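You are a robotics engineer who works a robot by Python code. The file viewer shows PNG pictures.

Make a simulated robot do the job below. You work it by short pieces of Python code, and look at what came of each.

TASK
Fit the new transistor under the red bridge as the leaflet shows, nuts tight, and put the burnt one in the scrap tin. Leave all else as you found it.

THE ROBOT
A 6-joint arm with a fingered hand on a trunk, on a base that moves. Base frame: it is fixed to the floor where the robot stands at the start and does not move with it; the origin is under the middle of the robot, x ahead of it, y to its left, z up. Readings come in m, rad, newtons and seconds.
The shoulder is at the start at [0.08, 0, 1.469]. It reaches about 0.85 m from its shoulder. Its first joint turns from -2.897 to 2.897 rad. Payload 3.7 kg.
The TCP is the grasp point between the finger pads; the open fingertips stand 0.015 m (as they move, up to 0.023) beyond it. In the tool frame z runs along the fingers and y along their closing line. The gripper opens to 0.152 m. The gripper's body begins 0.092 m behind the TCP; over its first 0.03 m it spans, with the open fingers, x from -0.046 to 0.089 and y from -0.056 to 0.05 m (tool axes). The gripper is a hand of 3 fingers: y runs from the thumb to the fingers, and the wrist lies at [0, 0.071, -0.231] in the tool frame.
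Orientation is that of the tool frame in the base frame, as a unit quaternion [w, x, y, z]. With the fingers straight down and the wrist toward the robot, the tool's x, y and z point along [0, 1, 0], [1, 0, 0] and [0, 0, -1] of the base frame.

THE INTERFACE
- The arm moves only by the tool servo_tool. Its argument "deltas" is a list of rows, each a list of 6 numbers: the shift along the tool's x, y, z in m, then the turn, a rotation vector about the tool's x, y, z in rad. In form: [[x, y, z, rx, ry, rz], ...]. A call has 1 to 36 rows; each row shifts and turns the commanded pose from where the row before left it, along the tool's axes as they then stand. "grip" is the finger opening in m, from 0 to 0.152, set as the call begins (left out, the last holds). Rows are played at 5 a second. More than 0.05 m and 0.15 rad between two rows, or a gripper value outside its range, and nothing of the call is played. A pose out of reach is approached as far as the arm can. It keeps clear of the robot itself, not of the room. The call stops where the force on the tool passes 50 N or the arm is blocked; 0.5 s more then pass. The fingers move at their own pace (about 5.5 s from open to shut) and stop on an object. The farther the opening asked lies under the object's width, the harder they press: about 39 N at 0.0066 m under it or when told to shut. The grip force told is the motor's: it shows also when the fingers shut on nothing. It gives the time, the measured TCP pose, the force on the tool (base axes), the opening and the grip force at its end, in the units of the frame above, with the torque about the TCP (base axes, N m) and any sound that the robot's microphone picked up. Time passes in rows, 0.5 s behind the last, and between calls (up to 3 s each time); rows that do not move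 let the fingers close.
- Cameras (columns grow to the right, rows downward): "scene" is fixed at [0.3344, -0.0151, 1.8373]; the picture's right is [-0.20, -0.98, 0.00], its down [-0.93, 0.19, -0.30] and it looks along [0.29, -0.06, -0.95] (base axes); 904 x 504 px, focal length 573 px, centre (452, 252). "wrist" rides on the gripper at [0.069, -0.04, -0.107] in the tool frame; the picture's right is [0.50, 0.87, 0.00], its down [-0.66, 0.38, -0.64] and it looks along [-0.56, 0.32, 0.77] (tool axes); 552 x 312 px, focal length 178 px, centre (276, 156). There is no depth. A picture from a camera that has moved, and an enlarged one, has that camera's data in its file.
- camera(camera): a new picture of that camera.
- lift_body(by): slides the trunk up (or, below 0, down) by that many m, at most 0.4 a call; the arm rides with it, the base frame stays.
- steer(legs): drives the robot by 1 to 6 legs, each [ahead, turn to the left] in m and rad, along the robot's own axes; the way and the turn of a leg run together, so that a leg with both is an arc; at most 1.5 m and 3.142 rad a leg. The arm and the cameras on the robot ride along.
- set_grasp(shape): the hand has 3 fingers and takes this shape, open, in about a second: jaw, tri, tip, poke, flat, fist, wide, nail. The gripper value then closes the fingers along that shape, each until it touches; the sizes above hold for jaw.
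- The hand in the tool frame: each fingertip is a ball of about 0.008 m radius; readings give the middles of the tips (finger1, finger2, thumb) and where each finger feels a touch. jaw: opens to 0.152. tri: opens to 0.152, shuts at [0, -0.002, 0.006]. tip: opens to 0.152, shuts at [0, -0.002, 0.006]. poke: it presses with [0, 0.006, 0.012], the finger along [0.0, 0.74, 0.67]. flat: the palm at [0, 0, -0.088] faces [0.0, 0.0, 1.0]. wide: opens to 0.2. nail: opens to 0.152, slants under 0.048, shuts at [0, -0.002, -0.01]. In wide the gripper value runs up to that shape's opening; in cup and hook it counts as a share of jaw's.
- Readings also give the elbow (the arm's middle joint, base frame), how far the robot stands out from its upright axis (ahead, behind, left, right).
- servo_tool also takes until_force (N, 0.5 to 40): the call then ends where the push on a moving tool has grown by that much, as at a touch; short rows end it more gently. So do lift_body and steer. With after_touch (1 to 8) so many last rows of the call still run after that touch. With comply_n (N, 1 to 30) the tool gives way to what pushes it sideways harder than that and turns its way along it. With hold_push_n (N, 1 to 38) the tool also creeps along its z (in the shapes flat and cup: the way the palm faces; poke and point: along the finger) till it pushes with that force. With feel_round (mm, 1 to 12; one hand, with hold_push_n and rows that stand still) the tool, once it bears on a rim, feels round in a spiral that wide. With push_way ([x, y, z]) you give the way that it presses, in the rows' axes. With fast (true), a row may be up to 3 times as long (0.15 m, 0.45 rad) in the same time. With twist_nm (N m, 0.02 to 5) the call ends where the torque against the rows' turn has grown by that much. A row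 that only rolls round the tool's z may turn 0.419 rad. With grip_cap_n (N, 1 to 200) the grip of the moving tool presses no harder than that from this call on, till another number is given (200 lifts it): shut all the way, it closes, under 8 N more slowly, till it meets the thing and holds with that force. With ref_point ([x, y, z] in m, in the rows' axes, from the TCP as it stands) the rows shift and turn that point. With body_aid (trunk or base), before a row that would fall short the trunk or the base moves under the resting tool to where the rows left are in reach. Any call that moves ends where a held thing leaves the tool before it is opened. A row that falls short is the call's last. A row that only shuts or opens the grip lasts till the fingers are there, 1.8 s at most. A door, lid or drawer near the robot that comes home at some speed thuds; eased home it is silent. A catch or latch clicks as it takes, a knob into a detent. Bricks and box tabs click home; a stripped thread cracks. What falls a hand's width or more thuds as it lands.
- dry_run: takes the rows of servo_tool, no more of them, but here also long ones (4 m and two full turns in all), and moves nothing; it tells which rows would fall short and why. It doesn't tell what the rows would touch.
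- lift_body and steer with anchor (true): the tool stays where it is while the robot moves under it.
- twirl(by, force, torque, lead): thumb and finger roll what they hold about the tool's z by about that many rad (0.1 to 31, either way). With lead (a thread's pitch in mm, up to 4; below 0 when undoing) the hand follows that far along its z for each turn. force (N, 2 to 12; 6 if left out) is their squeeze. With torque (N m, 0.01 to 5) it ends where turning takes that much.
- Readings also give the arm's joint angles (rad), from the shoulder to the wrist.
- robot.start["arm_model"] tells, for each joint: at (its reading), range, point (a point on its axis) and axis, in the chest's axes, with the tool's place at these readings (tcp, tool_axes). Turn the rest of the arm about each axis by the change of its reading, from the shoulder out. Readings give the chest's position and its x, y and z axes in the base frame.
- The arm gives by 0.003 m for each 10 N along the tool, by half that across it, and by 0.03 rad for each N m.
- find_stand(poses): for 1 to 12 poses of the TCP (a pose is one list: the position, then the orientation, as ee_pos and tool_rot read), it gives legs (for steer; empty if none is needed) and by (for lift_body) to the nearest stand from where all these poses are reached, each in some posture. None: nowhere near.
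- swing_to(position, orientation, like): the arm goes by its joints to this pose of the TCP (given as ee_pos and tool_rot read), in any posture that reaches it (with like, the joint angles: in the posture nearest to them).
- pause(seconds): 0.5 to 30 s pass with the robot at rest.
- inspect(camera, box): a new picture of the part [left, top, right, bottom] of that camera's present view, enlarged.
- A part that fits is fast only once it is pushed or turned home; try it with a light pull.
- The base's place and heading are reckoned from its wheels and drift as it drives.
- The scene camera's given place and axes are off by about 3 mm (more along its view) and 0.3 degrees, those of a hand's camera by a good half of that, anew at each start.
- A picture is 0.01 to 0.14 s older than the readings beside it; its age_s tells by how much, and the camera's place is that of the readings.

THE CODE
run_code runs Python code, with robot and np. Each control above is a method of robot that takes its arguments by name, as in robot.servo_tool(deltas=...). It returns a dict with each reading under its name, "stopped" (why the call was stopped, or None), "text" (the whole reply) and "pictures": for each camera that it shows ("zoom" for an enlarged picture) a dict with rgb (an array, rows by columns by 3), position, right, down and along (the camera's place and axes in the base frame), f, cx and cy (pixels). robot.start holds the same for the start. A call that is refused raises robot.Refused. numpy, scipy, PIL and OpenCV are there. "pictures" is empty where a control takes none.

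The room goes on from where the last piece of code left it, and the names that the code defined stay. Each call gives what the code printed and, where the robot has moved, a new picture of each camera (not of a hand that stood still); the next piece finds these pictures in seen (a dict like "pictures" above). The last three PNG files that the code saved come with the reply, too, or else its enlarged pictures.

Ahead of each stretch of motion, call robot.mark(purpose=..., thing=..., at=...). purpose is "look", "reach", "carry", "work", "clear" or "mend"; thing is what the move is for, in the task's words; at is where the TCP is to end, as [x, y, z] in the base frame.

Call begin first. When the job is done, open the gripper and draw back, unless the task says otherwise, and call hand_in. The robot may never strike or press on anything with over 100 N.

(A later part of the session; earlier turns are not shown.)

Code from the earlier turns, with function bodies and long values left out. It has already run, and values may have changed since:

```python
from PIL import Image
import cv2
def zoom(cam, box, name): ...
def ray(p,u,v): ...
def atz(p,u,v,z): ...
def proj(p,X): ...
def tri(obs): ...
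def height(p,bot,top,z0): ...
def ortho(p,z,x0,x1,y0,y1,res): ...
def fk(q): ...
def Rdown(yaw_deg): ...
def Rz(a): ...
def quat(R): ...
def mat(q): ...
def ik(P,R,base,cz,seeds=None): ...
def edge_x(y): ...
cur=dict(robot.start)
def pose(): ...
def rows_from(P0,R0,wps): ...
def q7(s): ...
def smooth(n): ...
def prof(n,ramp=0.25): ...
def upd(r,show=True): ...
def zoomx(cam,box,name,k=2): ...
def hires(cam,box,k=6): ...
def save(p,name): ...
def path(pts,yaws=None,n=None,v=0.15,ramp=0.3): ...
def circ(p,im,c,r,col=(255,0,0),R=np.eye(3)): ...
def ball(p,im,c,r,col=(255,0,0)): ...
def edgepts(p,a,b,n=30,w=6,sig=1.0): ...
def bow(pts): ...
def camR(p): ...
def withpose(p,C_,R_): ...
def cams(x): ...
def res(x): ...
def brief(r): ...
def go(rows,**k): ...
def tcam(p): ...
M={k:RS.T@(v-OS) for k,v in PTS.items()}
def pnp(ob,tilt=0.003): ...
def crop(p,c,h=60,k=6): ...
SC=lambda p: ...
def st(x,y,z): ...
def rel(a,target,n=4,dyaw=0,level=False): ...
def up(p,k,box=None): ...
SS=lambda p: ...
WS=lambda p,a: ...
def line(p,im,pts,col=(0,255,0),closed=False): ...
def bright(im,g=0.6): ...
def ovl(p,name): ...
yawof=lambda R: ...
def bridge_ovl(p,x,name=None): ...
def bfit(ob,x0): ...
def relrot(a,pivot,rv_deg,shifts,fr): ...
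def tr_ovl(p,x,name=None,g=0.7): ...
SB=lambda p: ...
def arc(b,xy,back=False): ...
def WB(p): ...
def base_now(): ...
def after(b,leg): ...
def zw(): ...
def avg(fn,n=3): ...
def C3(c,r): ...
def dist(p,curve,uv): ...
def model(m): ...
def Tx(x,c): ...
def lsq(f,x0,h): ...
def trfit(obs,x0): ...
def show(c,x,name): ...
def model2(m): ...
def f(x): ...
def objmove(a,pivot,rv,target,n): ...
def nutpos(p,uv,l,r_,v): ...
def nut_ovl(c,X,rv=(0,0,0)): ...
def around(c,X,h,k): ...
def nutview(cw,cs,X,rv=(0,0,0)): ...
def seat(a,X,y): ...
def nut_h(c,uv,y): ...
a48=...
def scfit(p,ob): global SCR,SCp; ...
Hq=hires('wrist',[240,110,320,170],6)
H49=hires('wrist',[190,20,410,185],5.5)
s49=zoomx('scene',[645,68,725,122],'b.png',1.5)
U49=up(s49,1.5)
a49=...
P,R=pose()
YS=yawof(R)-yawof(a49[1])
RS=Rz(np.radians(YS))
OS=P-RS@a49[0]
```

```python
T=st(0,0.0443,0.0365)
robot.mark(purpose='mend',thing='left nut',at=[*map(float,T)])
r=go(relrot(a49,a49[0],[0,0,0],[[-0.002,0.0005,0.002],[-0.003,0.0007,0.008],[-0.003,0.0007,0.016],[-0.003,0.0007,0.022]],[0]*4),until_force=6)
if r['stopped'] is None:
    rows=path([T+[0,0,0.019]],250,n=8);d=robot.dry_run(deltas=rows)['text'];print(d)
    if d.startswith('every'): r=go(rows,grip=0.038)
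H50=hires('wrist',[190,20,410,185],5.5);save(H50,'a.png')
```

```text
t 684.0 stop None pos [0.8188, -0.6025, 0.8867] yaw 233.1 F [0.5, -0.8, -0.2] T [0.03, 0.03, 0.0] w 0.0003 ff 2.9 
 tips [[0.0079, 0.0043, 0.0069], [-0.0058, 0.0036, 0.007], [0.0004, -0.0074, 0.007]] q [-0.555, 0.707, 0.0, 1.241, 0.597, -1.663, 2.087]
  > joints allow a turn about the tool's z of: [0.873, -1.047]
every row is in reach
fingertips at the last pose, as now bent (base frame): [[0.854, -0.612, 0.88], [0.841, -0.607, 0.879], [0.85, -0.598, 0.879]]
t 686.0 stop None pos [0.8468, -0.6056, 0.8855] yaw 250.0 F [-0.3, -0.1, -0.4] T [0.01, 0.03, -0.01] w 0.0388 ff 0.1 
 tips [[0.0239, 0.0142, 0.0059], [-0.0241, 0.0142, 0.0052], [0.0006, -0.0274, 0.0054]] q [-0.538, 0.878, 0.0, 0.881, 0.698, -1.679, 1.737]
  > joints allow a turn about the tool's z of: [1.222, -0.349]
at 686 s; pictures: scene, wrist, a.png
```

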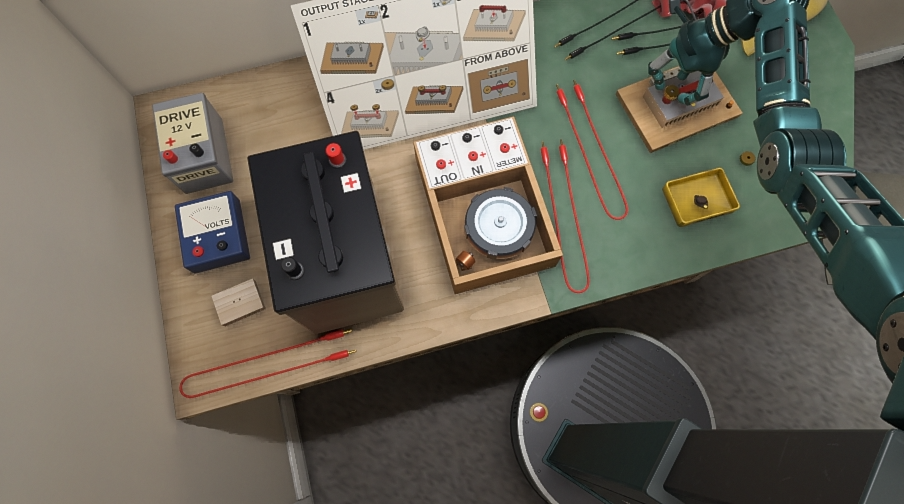

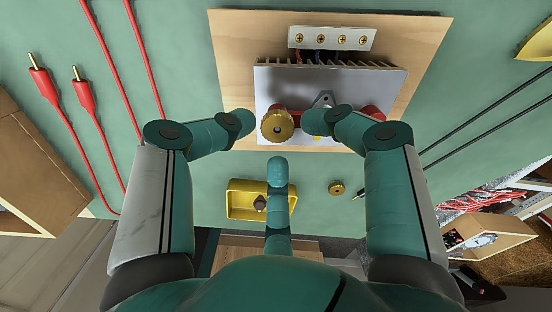

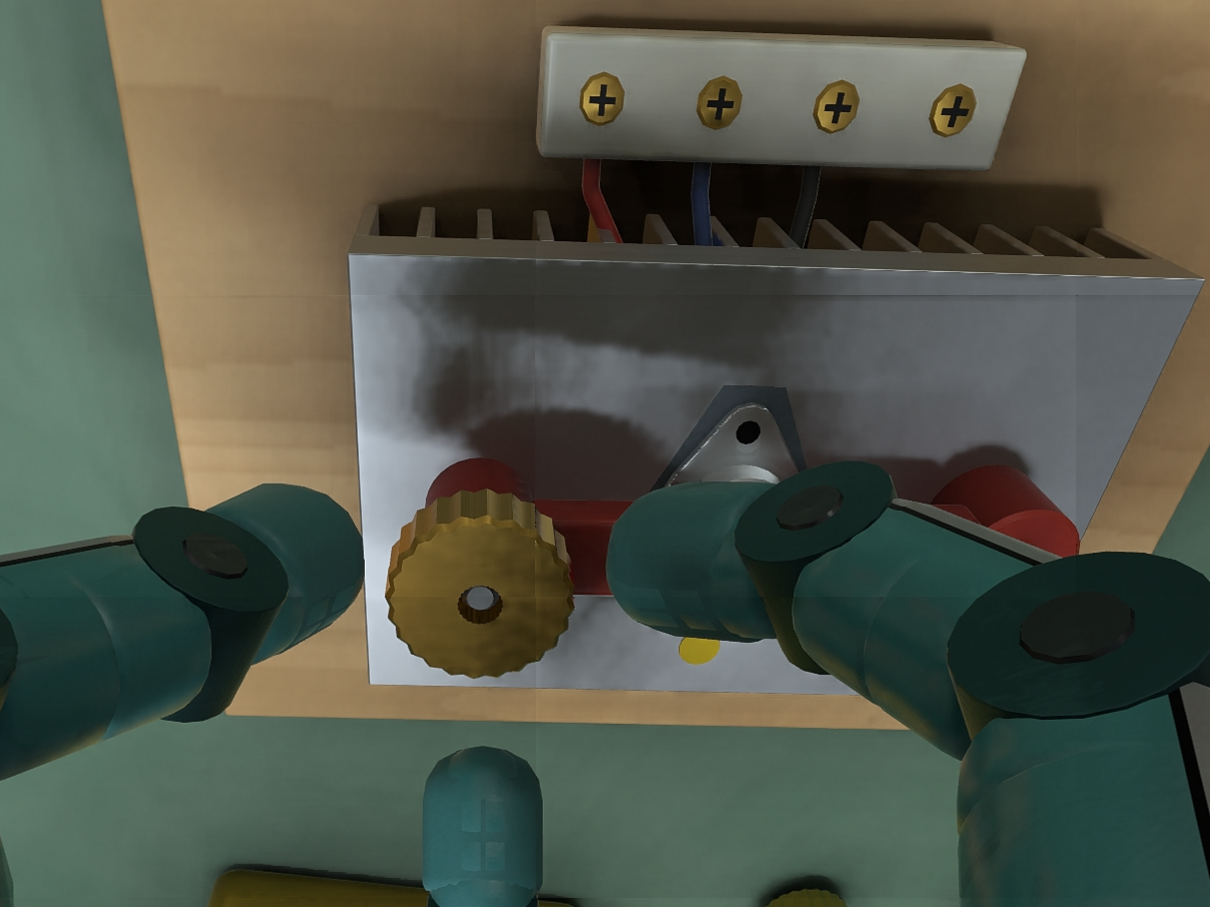

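```python
print(pose())
print(M)
```

```text
(array([ 0.8468, -0.6056,  0.8855]), array([[ 0.9395, -0.3426, -0.0043],
       [-0.3426, -0.9395, -0.0013],
       [-0.0036,  0.0027, -1.    ]]))
{'bBL': array([ 0.0742,  0.1044, -0.0339]), 'bFL': array([-0.0747,  0.105 , -0.0336]), 'bFR': array([-0.0747, -0.1042, -0.0325]), 'dot': [-0.029, 0, 0.0002], 'nutL': [0, 0.0443, 0.033], 'nutR': [0, -0.0443, 0.033], 'sBL': [0.04, 0.065, 0], 'sFL': [-0.04, 0.065, 0], 'sFR': [-0.04, -0.065, 0], 'studL': [0, 0.0443, 0.031], 'studR': [0, -0.0443, 0.031], 'mBL': [0.022, 0.005, 0.0002], 'mBR': [0.022, -0.005, 0.0002], 'mFL': [-0.022, 0.005, 0.0002], 'mFR': [-0.022, -0.005, 0.0002], 'sBR': [0.04, -0.065, 0], 'hL': [-0.0018, 0.0055, 0.0003], 'hR': [-0.0018, -0.0055, 0.0003], 'pL': [0, 0.0443, 0.0175], 'pR': [0, -0.0443, 0.0175]}
at 686 s; pictures: none, as the robot has not moved
```

```python
a50=pnp([(H50,'sBL',(348,254)),(H50,'sBR',(1204,279)),(H50,'sFL',(369,684)),(H50,'mBL',(724,385)),(H50,'mBR',(786,387)),(H50,'nutL',(480,604.5))])
Image.fromarray(H50['rgb']).save('h50.png')
S=robot.camera(camera='scene')['pictures']['scene'];Image.fromarray(S['rgb']).save('sc.png')
W=robot.camera(camera='wrist')['pictures']['wrist'];Image.fromarray(W['rgb']).resize((1104,624)).save('wr.png')
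print(cur['text'] if isinstance(cur,dict) and 'text' in cur else cur)
```

```text
tcp in stage mm [ 0.5887 44.1153 54.8486] yaw 241.65 z axis [-0.0045 -0.0024 -1.    ] res [ 0.1 -0.4  0.3 -0.1  0.6  0.   0.2  0.5 -0.7  0.1 -0.3 -0.2 -0.6  0. ]
t: 686.0
ee_pos: [0.8468, -0.6056, 0.8855]
tool_rot: [0.001, 0.985, -0.174, -0.002]
wrist_force: [-0.3, -0.1, -0.4]
ft_torque: [0.01, 0.03, -0.01]
width: 0.0388
finger_force: 0.1
shape: tip
fingertips: [[0.0239, 0.0142, 0.0059], [-0.0241, 0.0142, 0.0052], [0.0006, -0.0274, 0.0054]]
joint angles: [-0.538, 0.878, 0.0, 0.881, 0.698, -1.679, 1.737]
elbow: [0.5732, -0.5939, 1.1052]
joints allow a turn about the tool's z of: [1.222, -0.349]
trunk travel left (down, up): [-0.654, 0.186]
robot x, y, heading: [0.2444, -0.4575, -0.829]
stands out: [0.609, 0.268, 0.438, 0.304]
chest position: [0.2438, -0.4552, 1.2923]
chest axes: [[0.6759, -0.737, -0.0001], [0.737, 0.6759, -0.0001], [0.0001, 0.0, 1.0]]
at 686 s; pictures: h50.png, sc.png, wr.png
```

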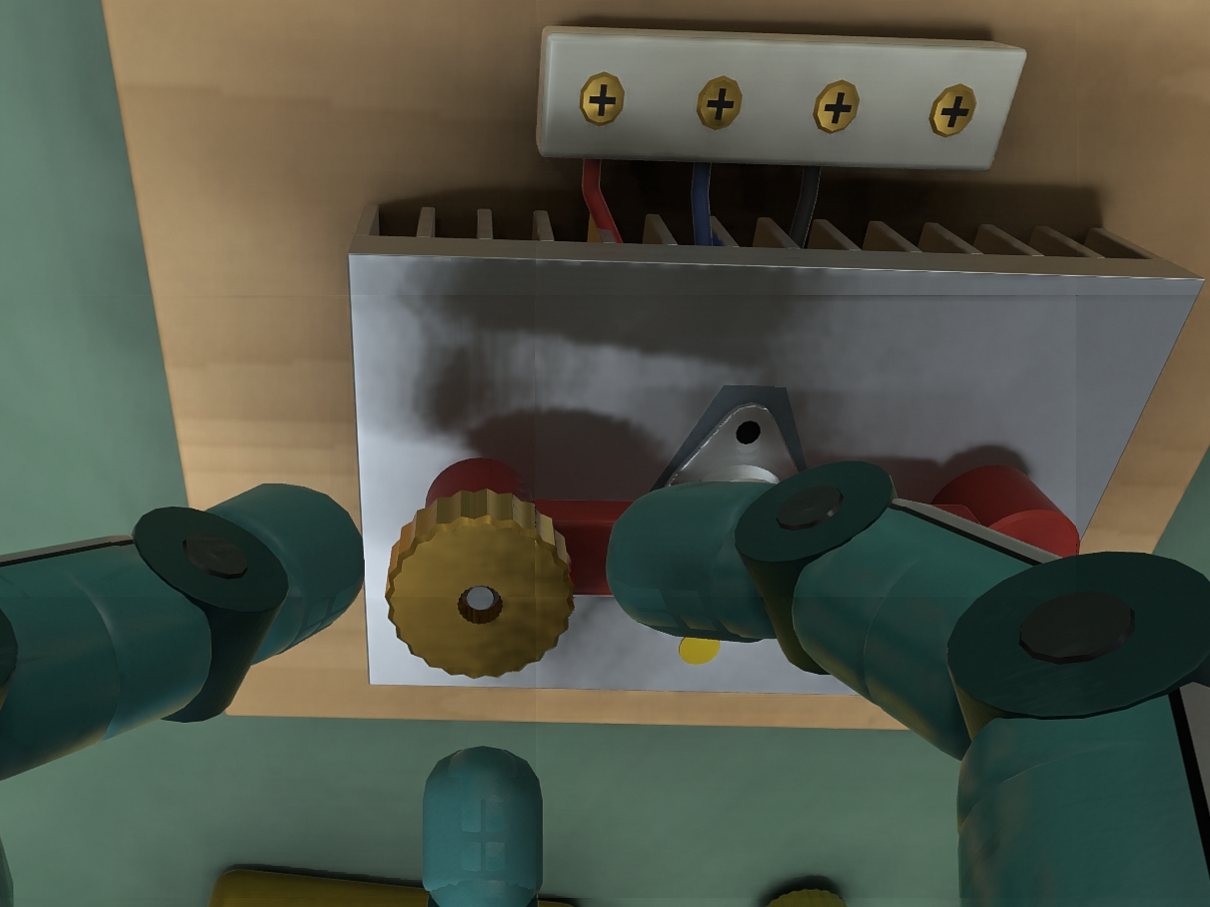

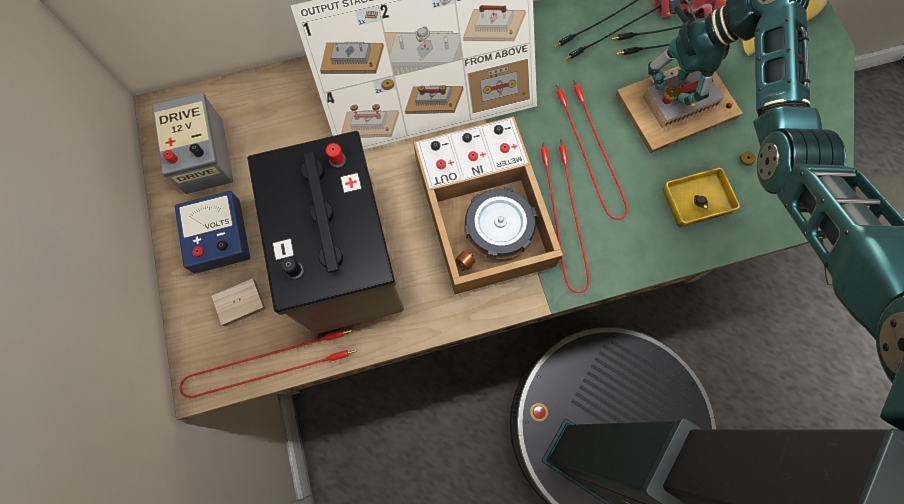

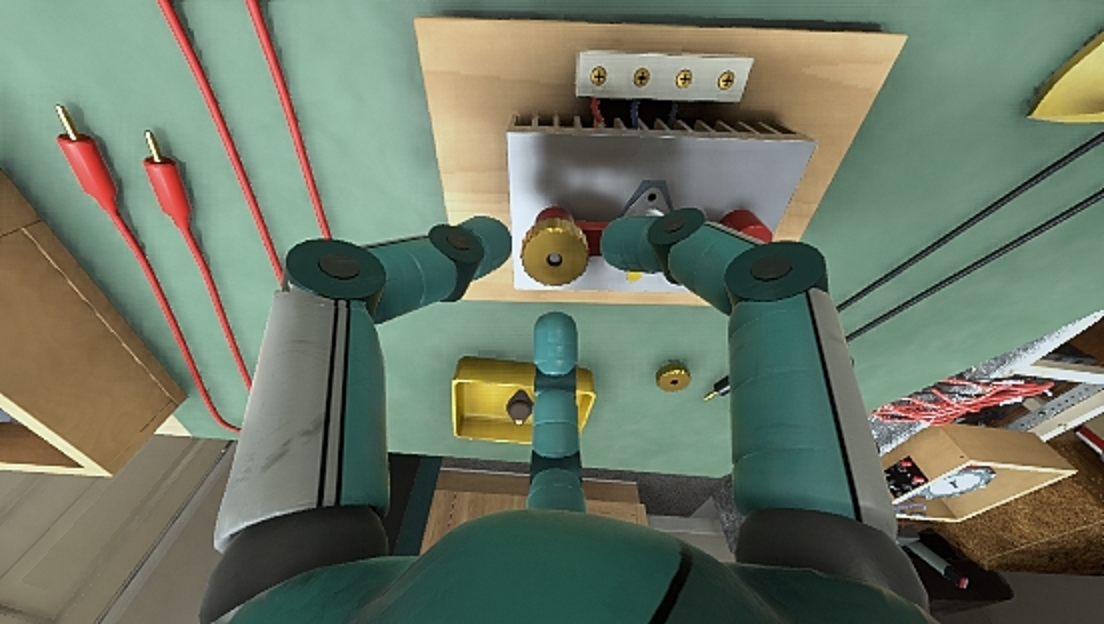

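```python
L=hires('scene',[285,0,545,150],k=5);Image.fromarray(L['rgb']).save('leaf.png')
```

```text
at 686 s; pictures: leaf.png
```

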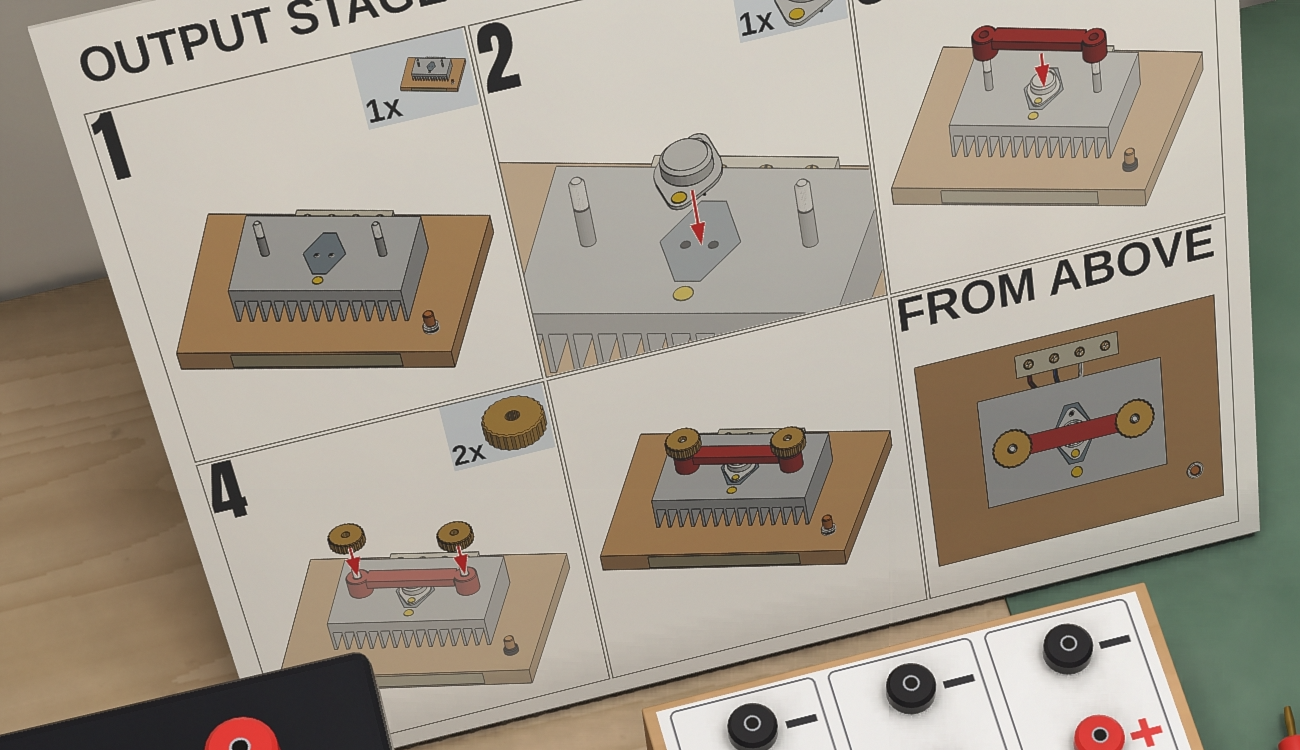

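```python
robot.mark(purpose='reach',thing='left nut',at=[float(v) for v in st(0,0.0443,0.036)])
r=go(rel(a50,[0,0.0443,0.036],n=4,level=True),until_force=4)
r=go([[0]*6],grip=0.0,grip_cap_n=20)
print(r['text'])
H51=hires('wrist',[190,20,410,185],k=5.5);Image.fromarray(H51['rgb']).save('h51.png')
z51=zoomx('scene',[600,50,770,170],'z51.png',1.5)
```

```text
t 687.4 stop None pos [0.848, -0.6043, 0.8673] yaw 249.9 F [0.0, 0.7, 0.0] T [0.0, -0.01, -0.03] w 0.0388 ff 0.0 
 tips [[0.0239, 0.0142, 0.0059], [-0.0241, 0.0142, 0.0052], [0.0006, -0.0274, 0.0054]] q [-0.538, 0.873, 0.0, 0.819, 0.695, -1.627, 1.695]
  > joints allow a turn about the tool's z of: [1.222, -0.349]
t 688.7 stop None pos [0.8458, -0.6056, 0.8662] yaw 249.9 F [-0.2, 0.5, 0.5] T [0.05, -0.01, -0.04] w 0.0229 ff 13.7 
 tips [[0.0161, 0.0095, 0.0051], [-0.0171, 0.0098, 0.0056], [0.0003, -0.018, 0.0065]] q [-0.538, 0.871, 0.0, 0.82, 0.695, -1.627, 1.695]
  > mean force: [-0.31, 0.11, 0.16]
  > touch: [[0.0113, 0.0057, 0.0052], [-0.0118, 0.0071, 0.0055], [0.0007, -0.0126, 0.0064]]
  > joints allow a turn about the tool's z of: [1.222, -0.349]
t: 688.7
ee_pos: [0.8458, -0.6056, 0.8662]
tool_rot: [0.001, 0.985, -0.175, -0.002]
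wrist_force: [-0.2, 0.5, 0.5]
mean force: [-0.31, 0.11, 0.16]
ft_torque: [0.05, -0.01, -0.04]
width: 0.0229
finger_force: 13.7
shape: tip
fingertips: [[0.0161, 0.0095, 0.0051], [-0.0171, 0.0098, 0.0056], [0.0003, -0.018, 0.0065]]
touch: [[0.0113, 0.0057, 0.0052], [-0.0118, 0.0071, 0.0055], [0.0007, -0.0126, 0.0064]]
joint angles: [-0.538, 0.871, 0.0, 0.82, 0.695, -1.627, 1.695]
elbow: [0.5695, -0.597, 1.1026]
joints allow a turn about the tool's z of: [1.222, -0.349]
trunk travel left (down, up): [-0.654, 0.186]
robot x, y, heading: [0.2444, -0.4575, -0.829]
stands out: [0.608, 0.268, 0.438, 0.304]
chest position: [0.2439, -0.455, 1.2923]
chest axes: [[0.6759, -0.737, 0.0], [0.737, 0.6759, -0.0002], [0.0001, 0.0001, 1.0]]
at 689 s; pictures: scene, wrist, h51.png, z51.png
```

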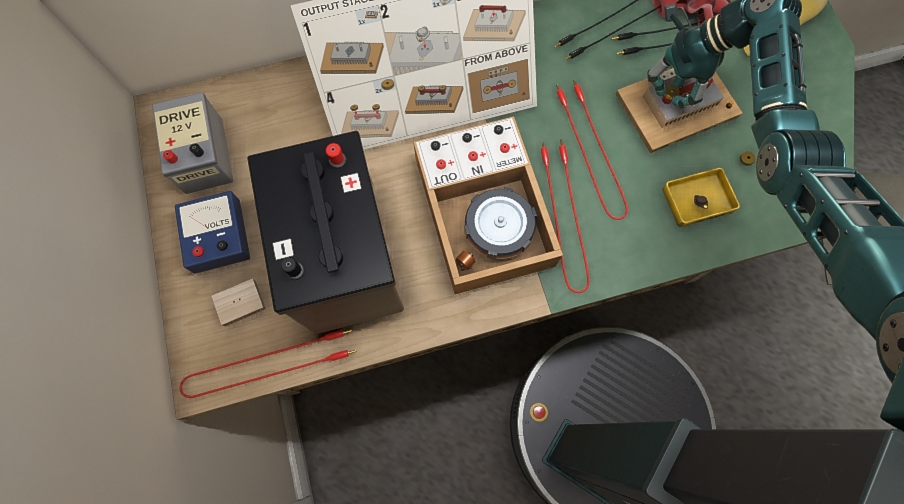

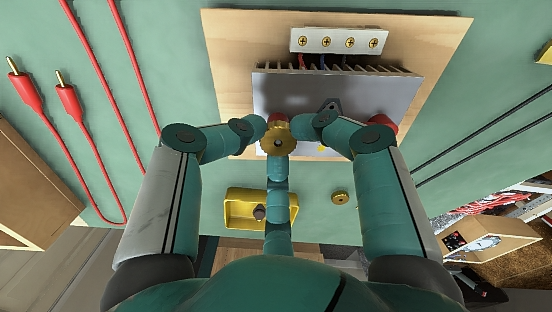

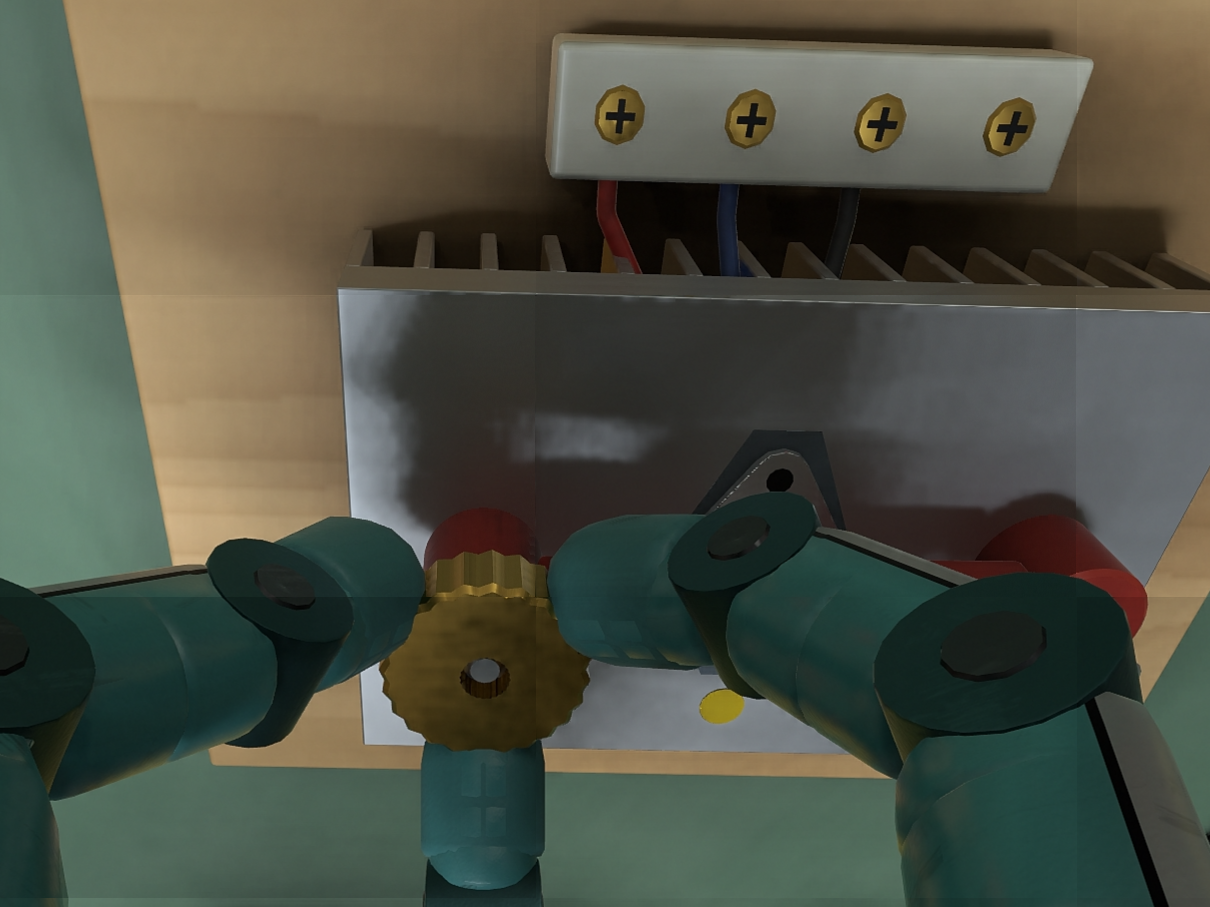

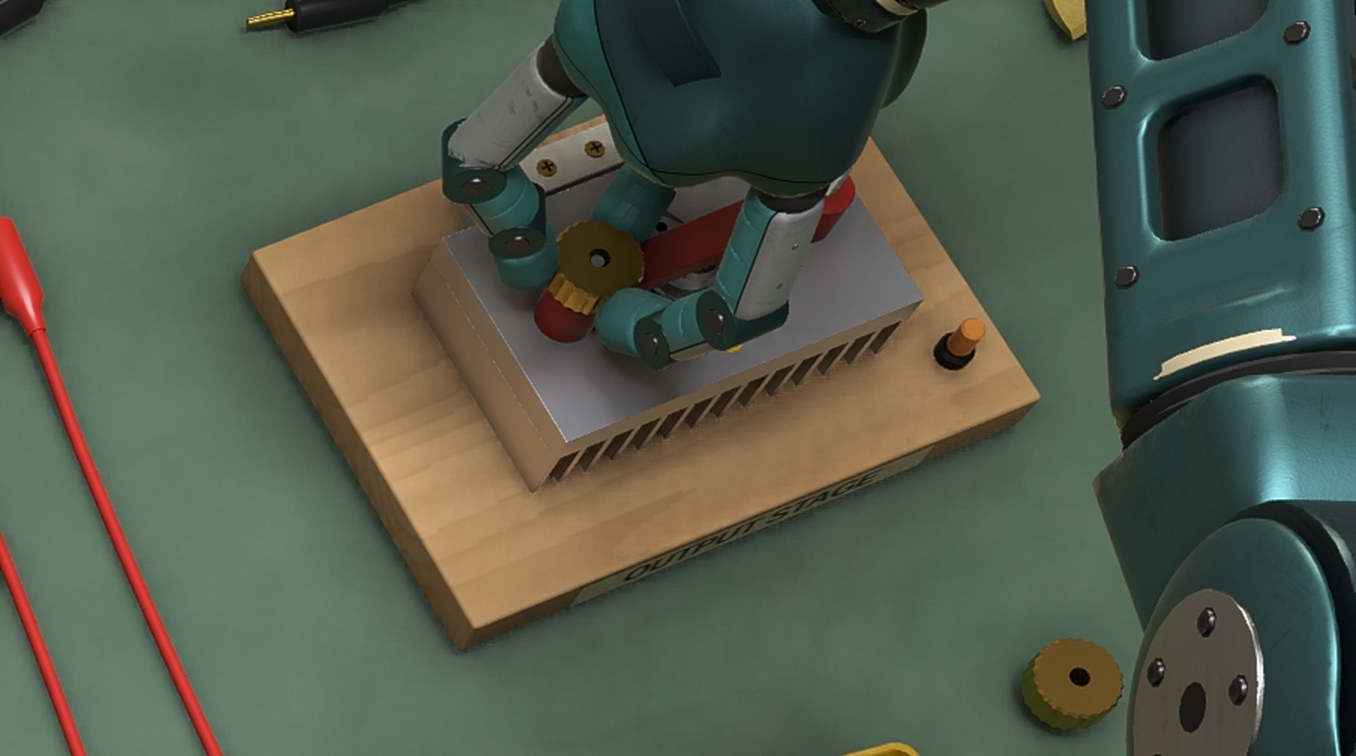

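```python
robot.mark(purpose='work',thing='left nut',at=[float(v) for v in st(0,0.0443,0.036)])
r=go([[0,0,0.000005,0,0,0.04]]*26,twist_nm=0.22)
print(r['text'][:600])
H52=hires('wrist',[190,20,410,185],k=5.5);Image.fromarray(H52['rgb']).save('h52.png')
z52=zoomx('scene',[600,50,770,170],'z52.png',1.5)
```

```text
t 694.0 stop stopped in row 13: the torque grew by the amount asked; the commanded pose is now the measured one pos [0.8458, -0.6059, 0.866] yaw 222.9 F [-1.5, 1.0, 0.5] T [0.01, 0.01, 0.14] w 0.0225 ff 19.8 
 tips [[0.0161, 0.0095, 0.0051], [-0.0171, 0.0098, 0.0056], [0.0003, -0.018, 0.0065]] q [-0.552, 0.731, 0.0, 1.098, 0.592, -1.445, 2.161]
  > touch: [[0.0121, 0.0065, 0.0051], [-0.0119, 0.0071, 0.0055], [0.0008, -0.0128, 0.0054]]
  > joints allow a turn about the tool's z of: [0.698, -0.873]
  > stopped in row 13: the torque grew by the amount asked; the commanded pose is now the measured one
t: 694.0
ee_pos: [0.8458, -0.6059, 0.866]
tool_rot: [-0.002, 0.917, -0.4, -0.002]
wrist_force: [-1.5, 1.0, 0.5]
ft_torque: [0.01, 0.01, 0.14]
width: 0.0225
finger_force: 19.8
shape: tip
fingertips: [[0.0161, 0.0095, 0.0051], [-0.0171, 0.0098, 0.0056], [0.0003, -0.018, 0.0065]]
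touch: [[0.0121, 0.0065, 0.0051], [-0.0119, 0.0071, 0.0055], [0.0008, -0.0128, 0.0054]]
joint angles: [-0.552, 0.731, 0.0, 1.098, 0.592, -1.445, 2.161]
elbow: [0.5437, -0.581, 1.0656]
joints allow a turn about the tool's z of: [0.698, -0.873]
trunk travel left (down, up): [-0.654, 0.186]
robot x, y, heading: [0.2444, -0.
at 694 s; pictures: scene, wrist, h52.png, z52.png
```

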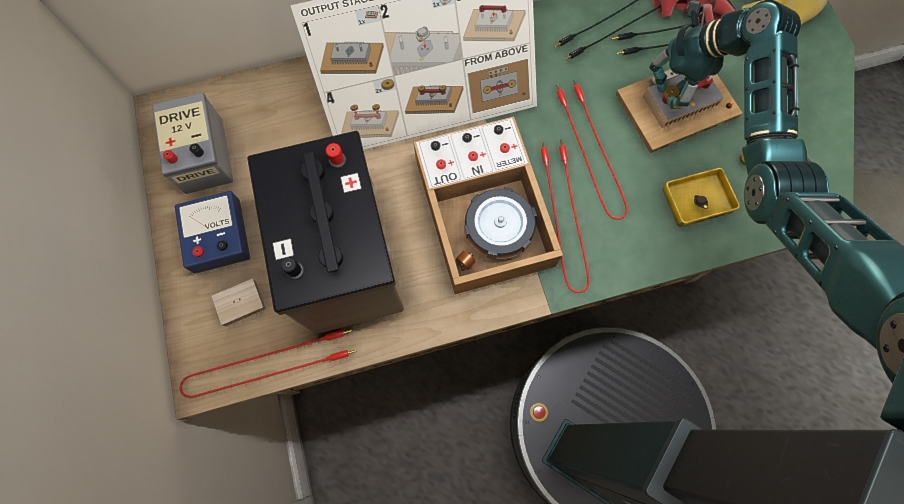

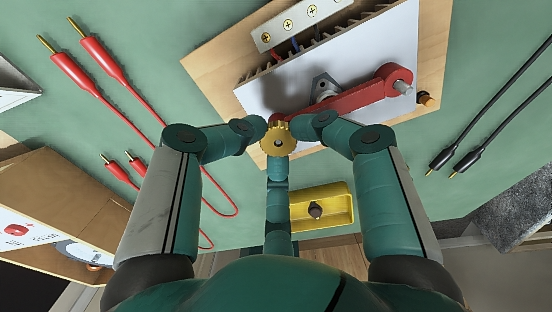

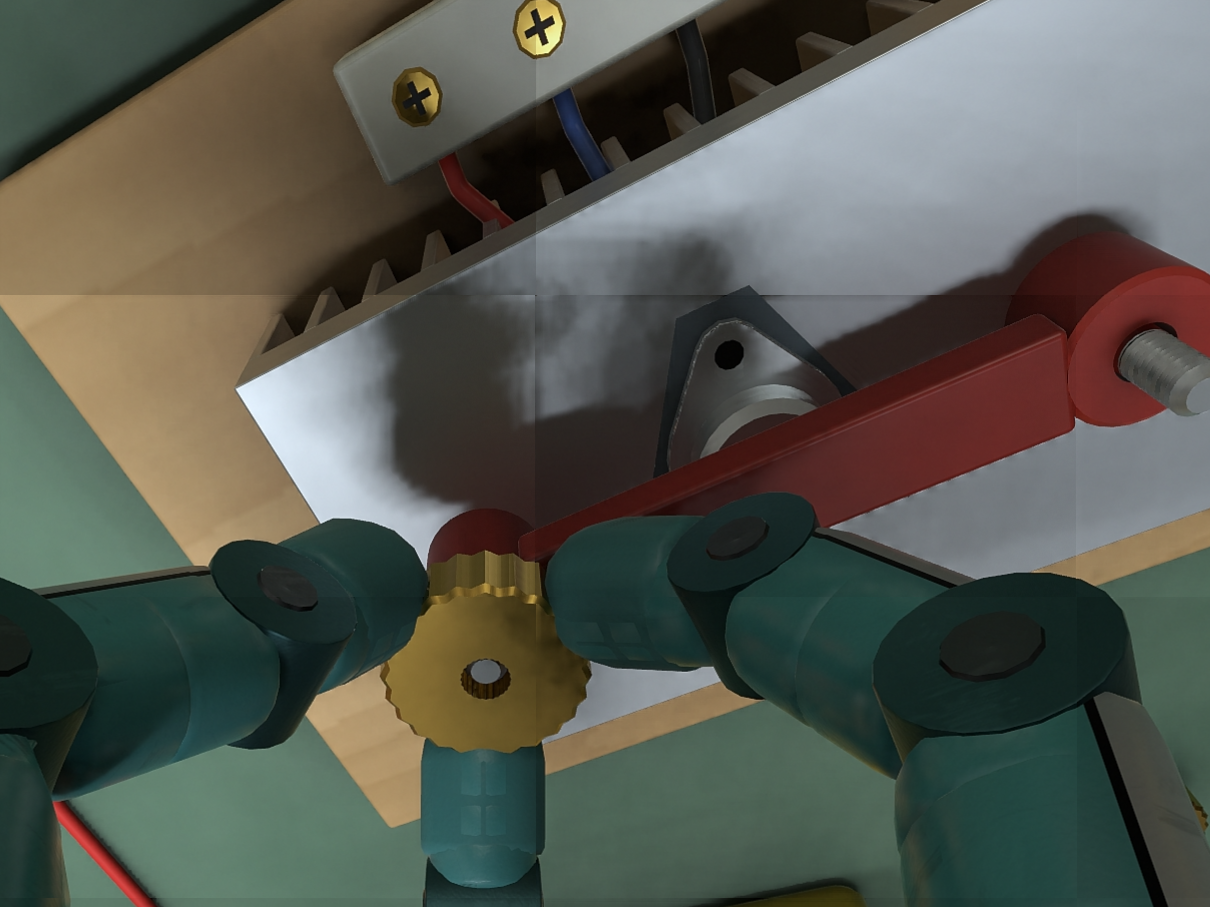

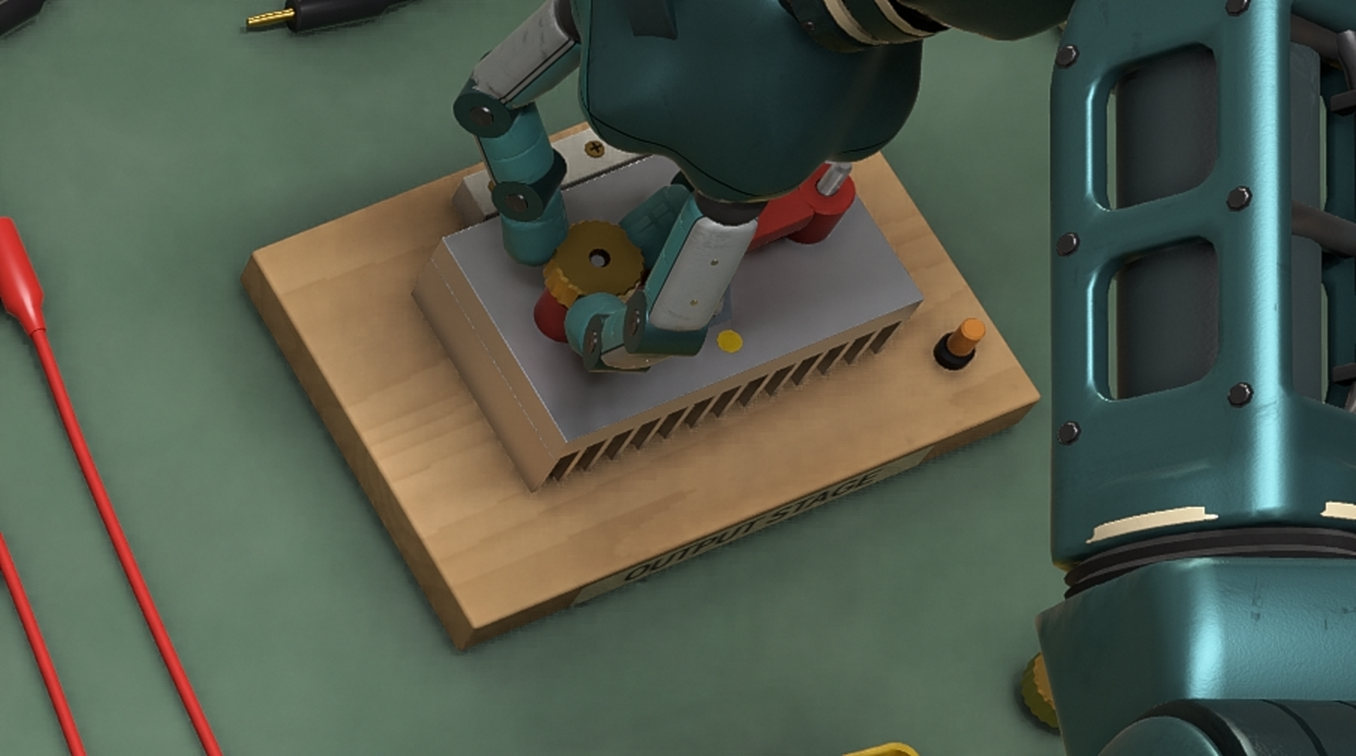

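```python
def nutrect(p,uv,z,Rz_deg=0,n=600,rad=0.017):
    c=tcam(p);X=atz(c,*uv,z)
    g=np.linspace(-rad,rad,n);A,B=np.meshgrid(g,g)
    ca,sa=np.cos(np.radians(Rz_deg)),np.sin(np.radians(Rz_deg))
    pts=np.stack([X[0]+ca*A-sa*B,X[1]+sa*A+ca*B,np.full_like(A,z)],-1)-np.array(c['position'])
    w=pts@np.array(c['along']);u=pts@np.array(c['right'])/w*c['f']+c['cx']-0.5;v=pts@np.array(c['down'])/w*c['f']+c['cy']-0.5
    return cv2.remap(p['rgb'],u.astype(np.float32),v.astype(np.float32),cv2.INTER_CUBIC)
print(nutpos(H51,(485,678),381,590,678),nutpos(H52,(486,679),381,591,679))
A0=nutrect(H50,(480,604.5),0.0218);A1=nutrect(H51,(485,678),0.003);A2=nutrect(H52,(486,679),0.003,-27)
Image.fromarray(np.clip(np.hstack([A0,A1,A2]).astype(float)*1.5,0,255).astype(np.uint8)).save('cmp.png')
c1=Image.fromarray(z51['rgb']).crop((350,135,450,225)).resize((800,720),Image.LANCZOS);c2=Image.fromarray(z52['rgb']).crop((350,135,450,225)).resize((800,720),Image.LANCZOS)
Image.fromarray(np.clip(np.hstack([np.array(c1),np.array(c2)]).astype(float)*1.6,0,255).astype(np.uint8)).save('cmp2.png')
```

```text
[-0.0002  0.0005  0.003 ] [0.0001 0.0005 0.0024]
at 694 s; pictures: cmp.png, cmp2.png
```

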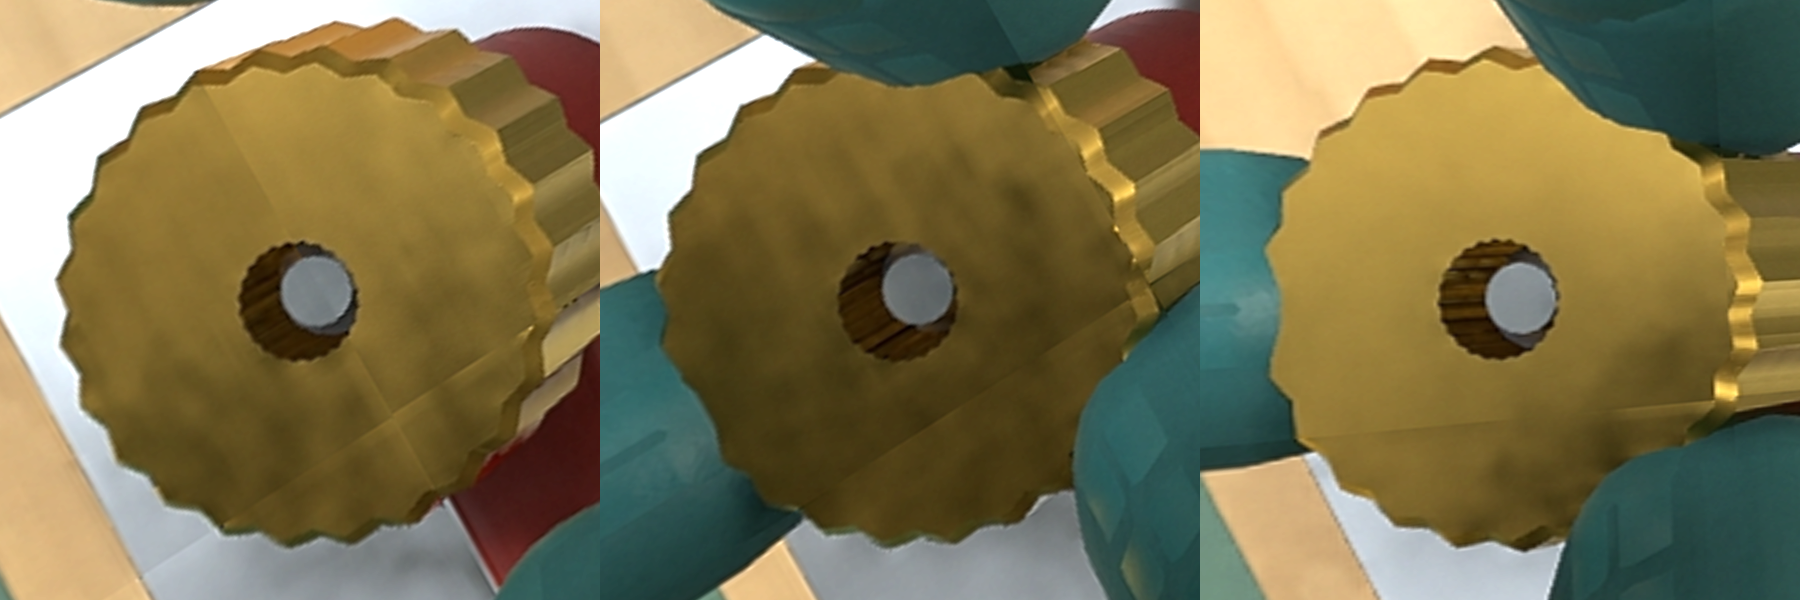

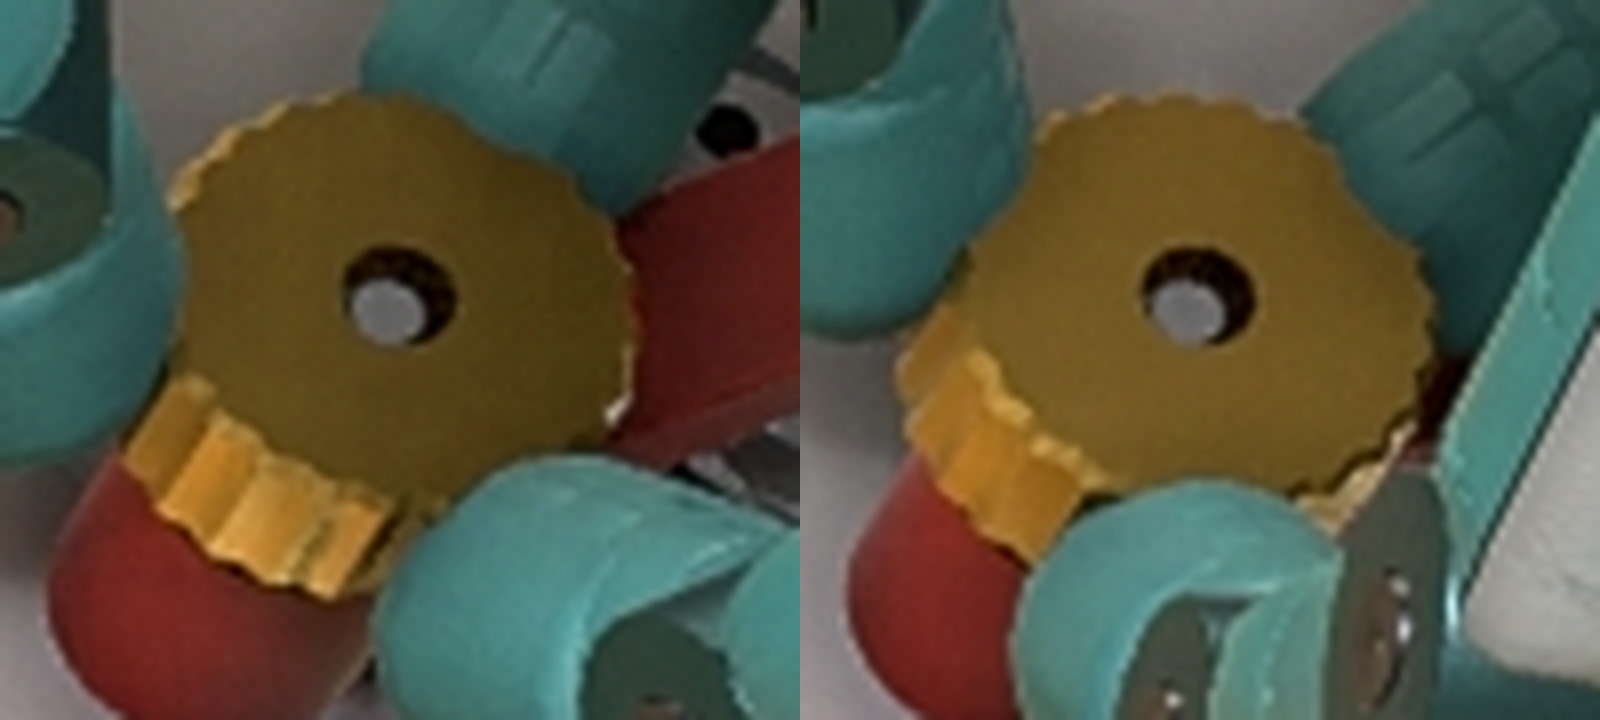

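```python
r=go([[0,0,0,0,0,0.02]]*14,twist_nm=0.18)
H53=hires('wrist',[190,20,410,185],k=5.5)
z53=zoomx('scene',[600,50,770,170],'z53.png',1.5)
y53=yawof(pose()[1]);print(y53)
A3=nutrect(H53,(486,679),0.003,y53-249.9)
Image.fromarray(np.clip(np.hstack([A2,A3]).astype(float)*1.5,0,255).astype(np.uint8)).save('cmp.png')
```

```text
t 699.3 stop stopped in row 14: the torque grew by the amount asked; the commanded pose is now the measured one pos [0.8457, -0.6058, 0.8659] yaw 207.5 F [0.6, -1.1, 1.6] T [0.04, 0.0, 0.31] w 0.0225 ff 20.4 
 tips [[0.0161, 0.0095, 0.0051], [-0.0171, 0.0098, 0.0056], [0.0003, -0.018, 0.0065]] q [-0.576, 0.675, 0.0, 1.208, 0.461, -1.347, 2.435]
  > touch: [[0.0122, 0.0068, 0.005], [-0.0129, 0.0077, 0.0063], [-0.0005, -0.0128, 0.0059]]
  > joints allow a turn about the tool's z of: [0.524, -1.047]
  > stopped in row 14: the torque grew by the amount asked; the commanded pose is now the measured one
207.48246431624503
at 699 s; pictures: scene, wrist, z53.png, cmp.png
```

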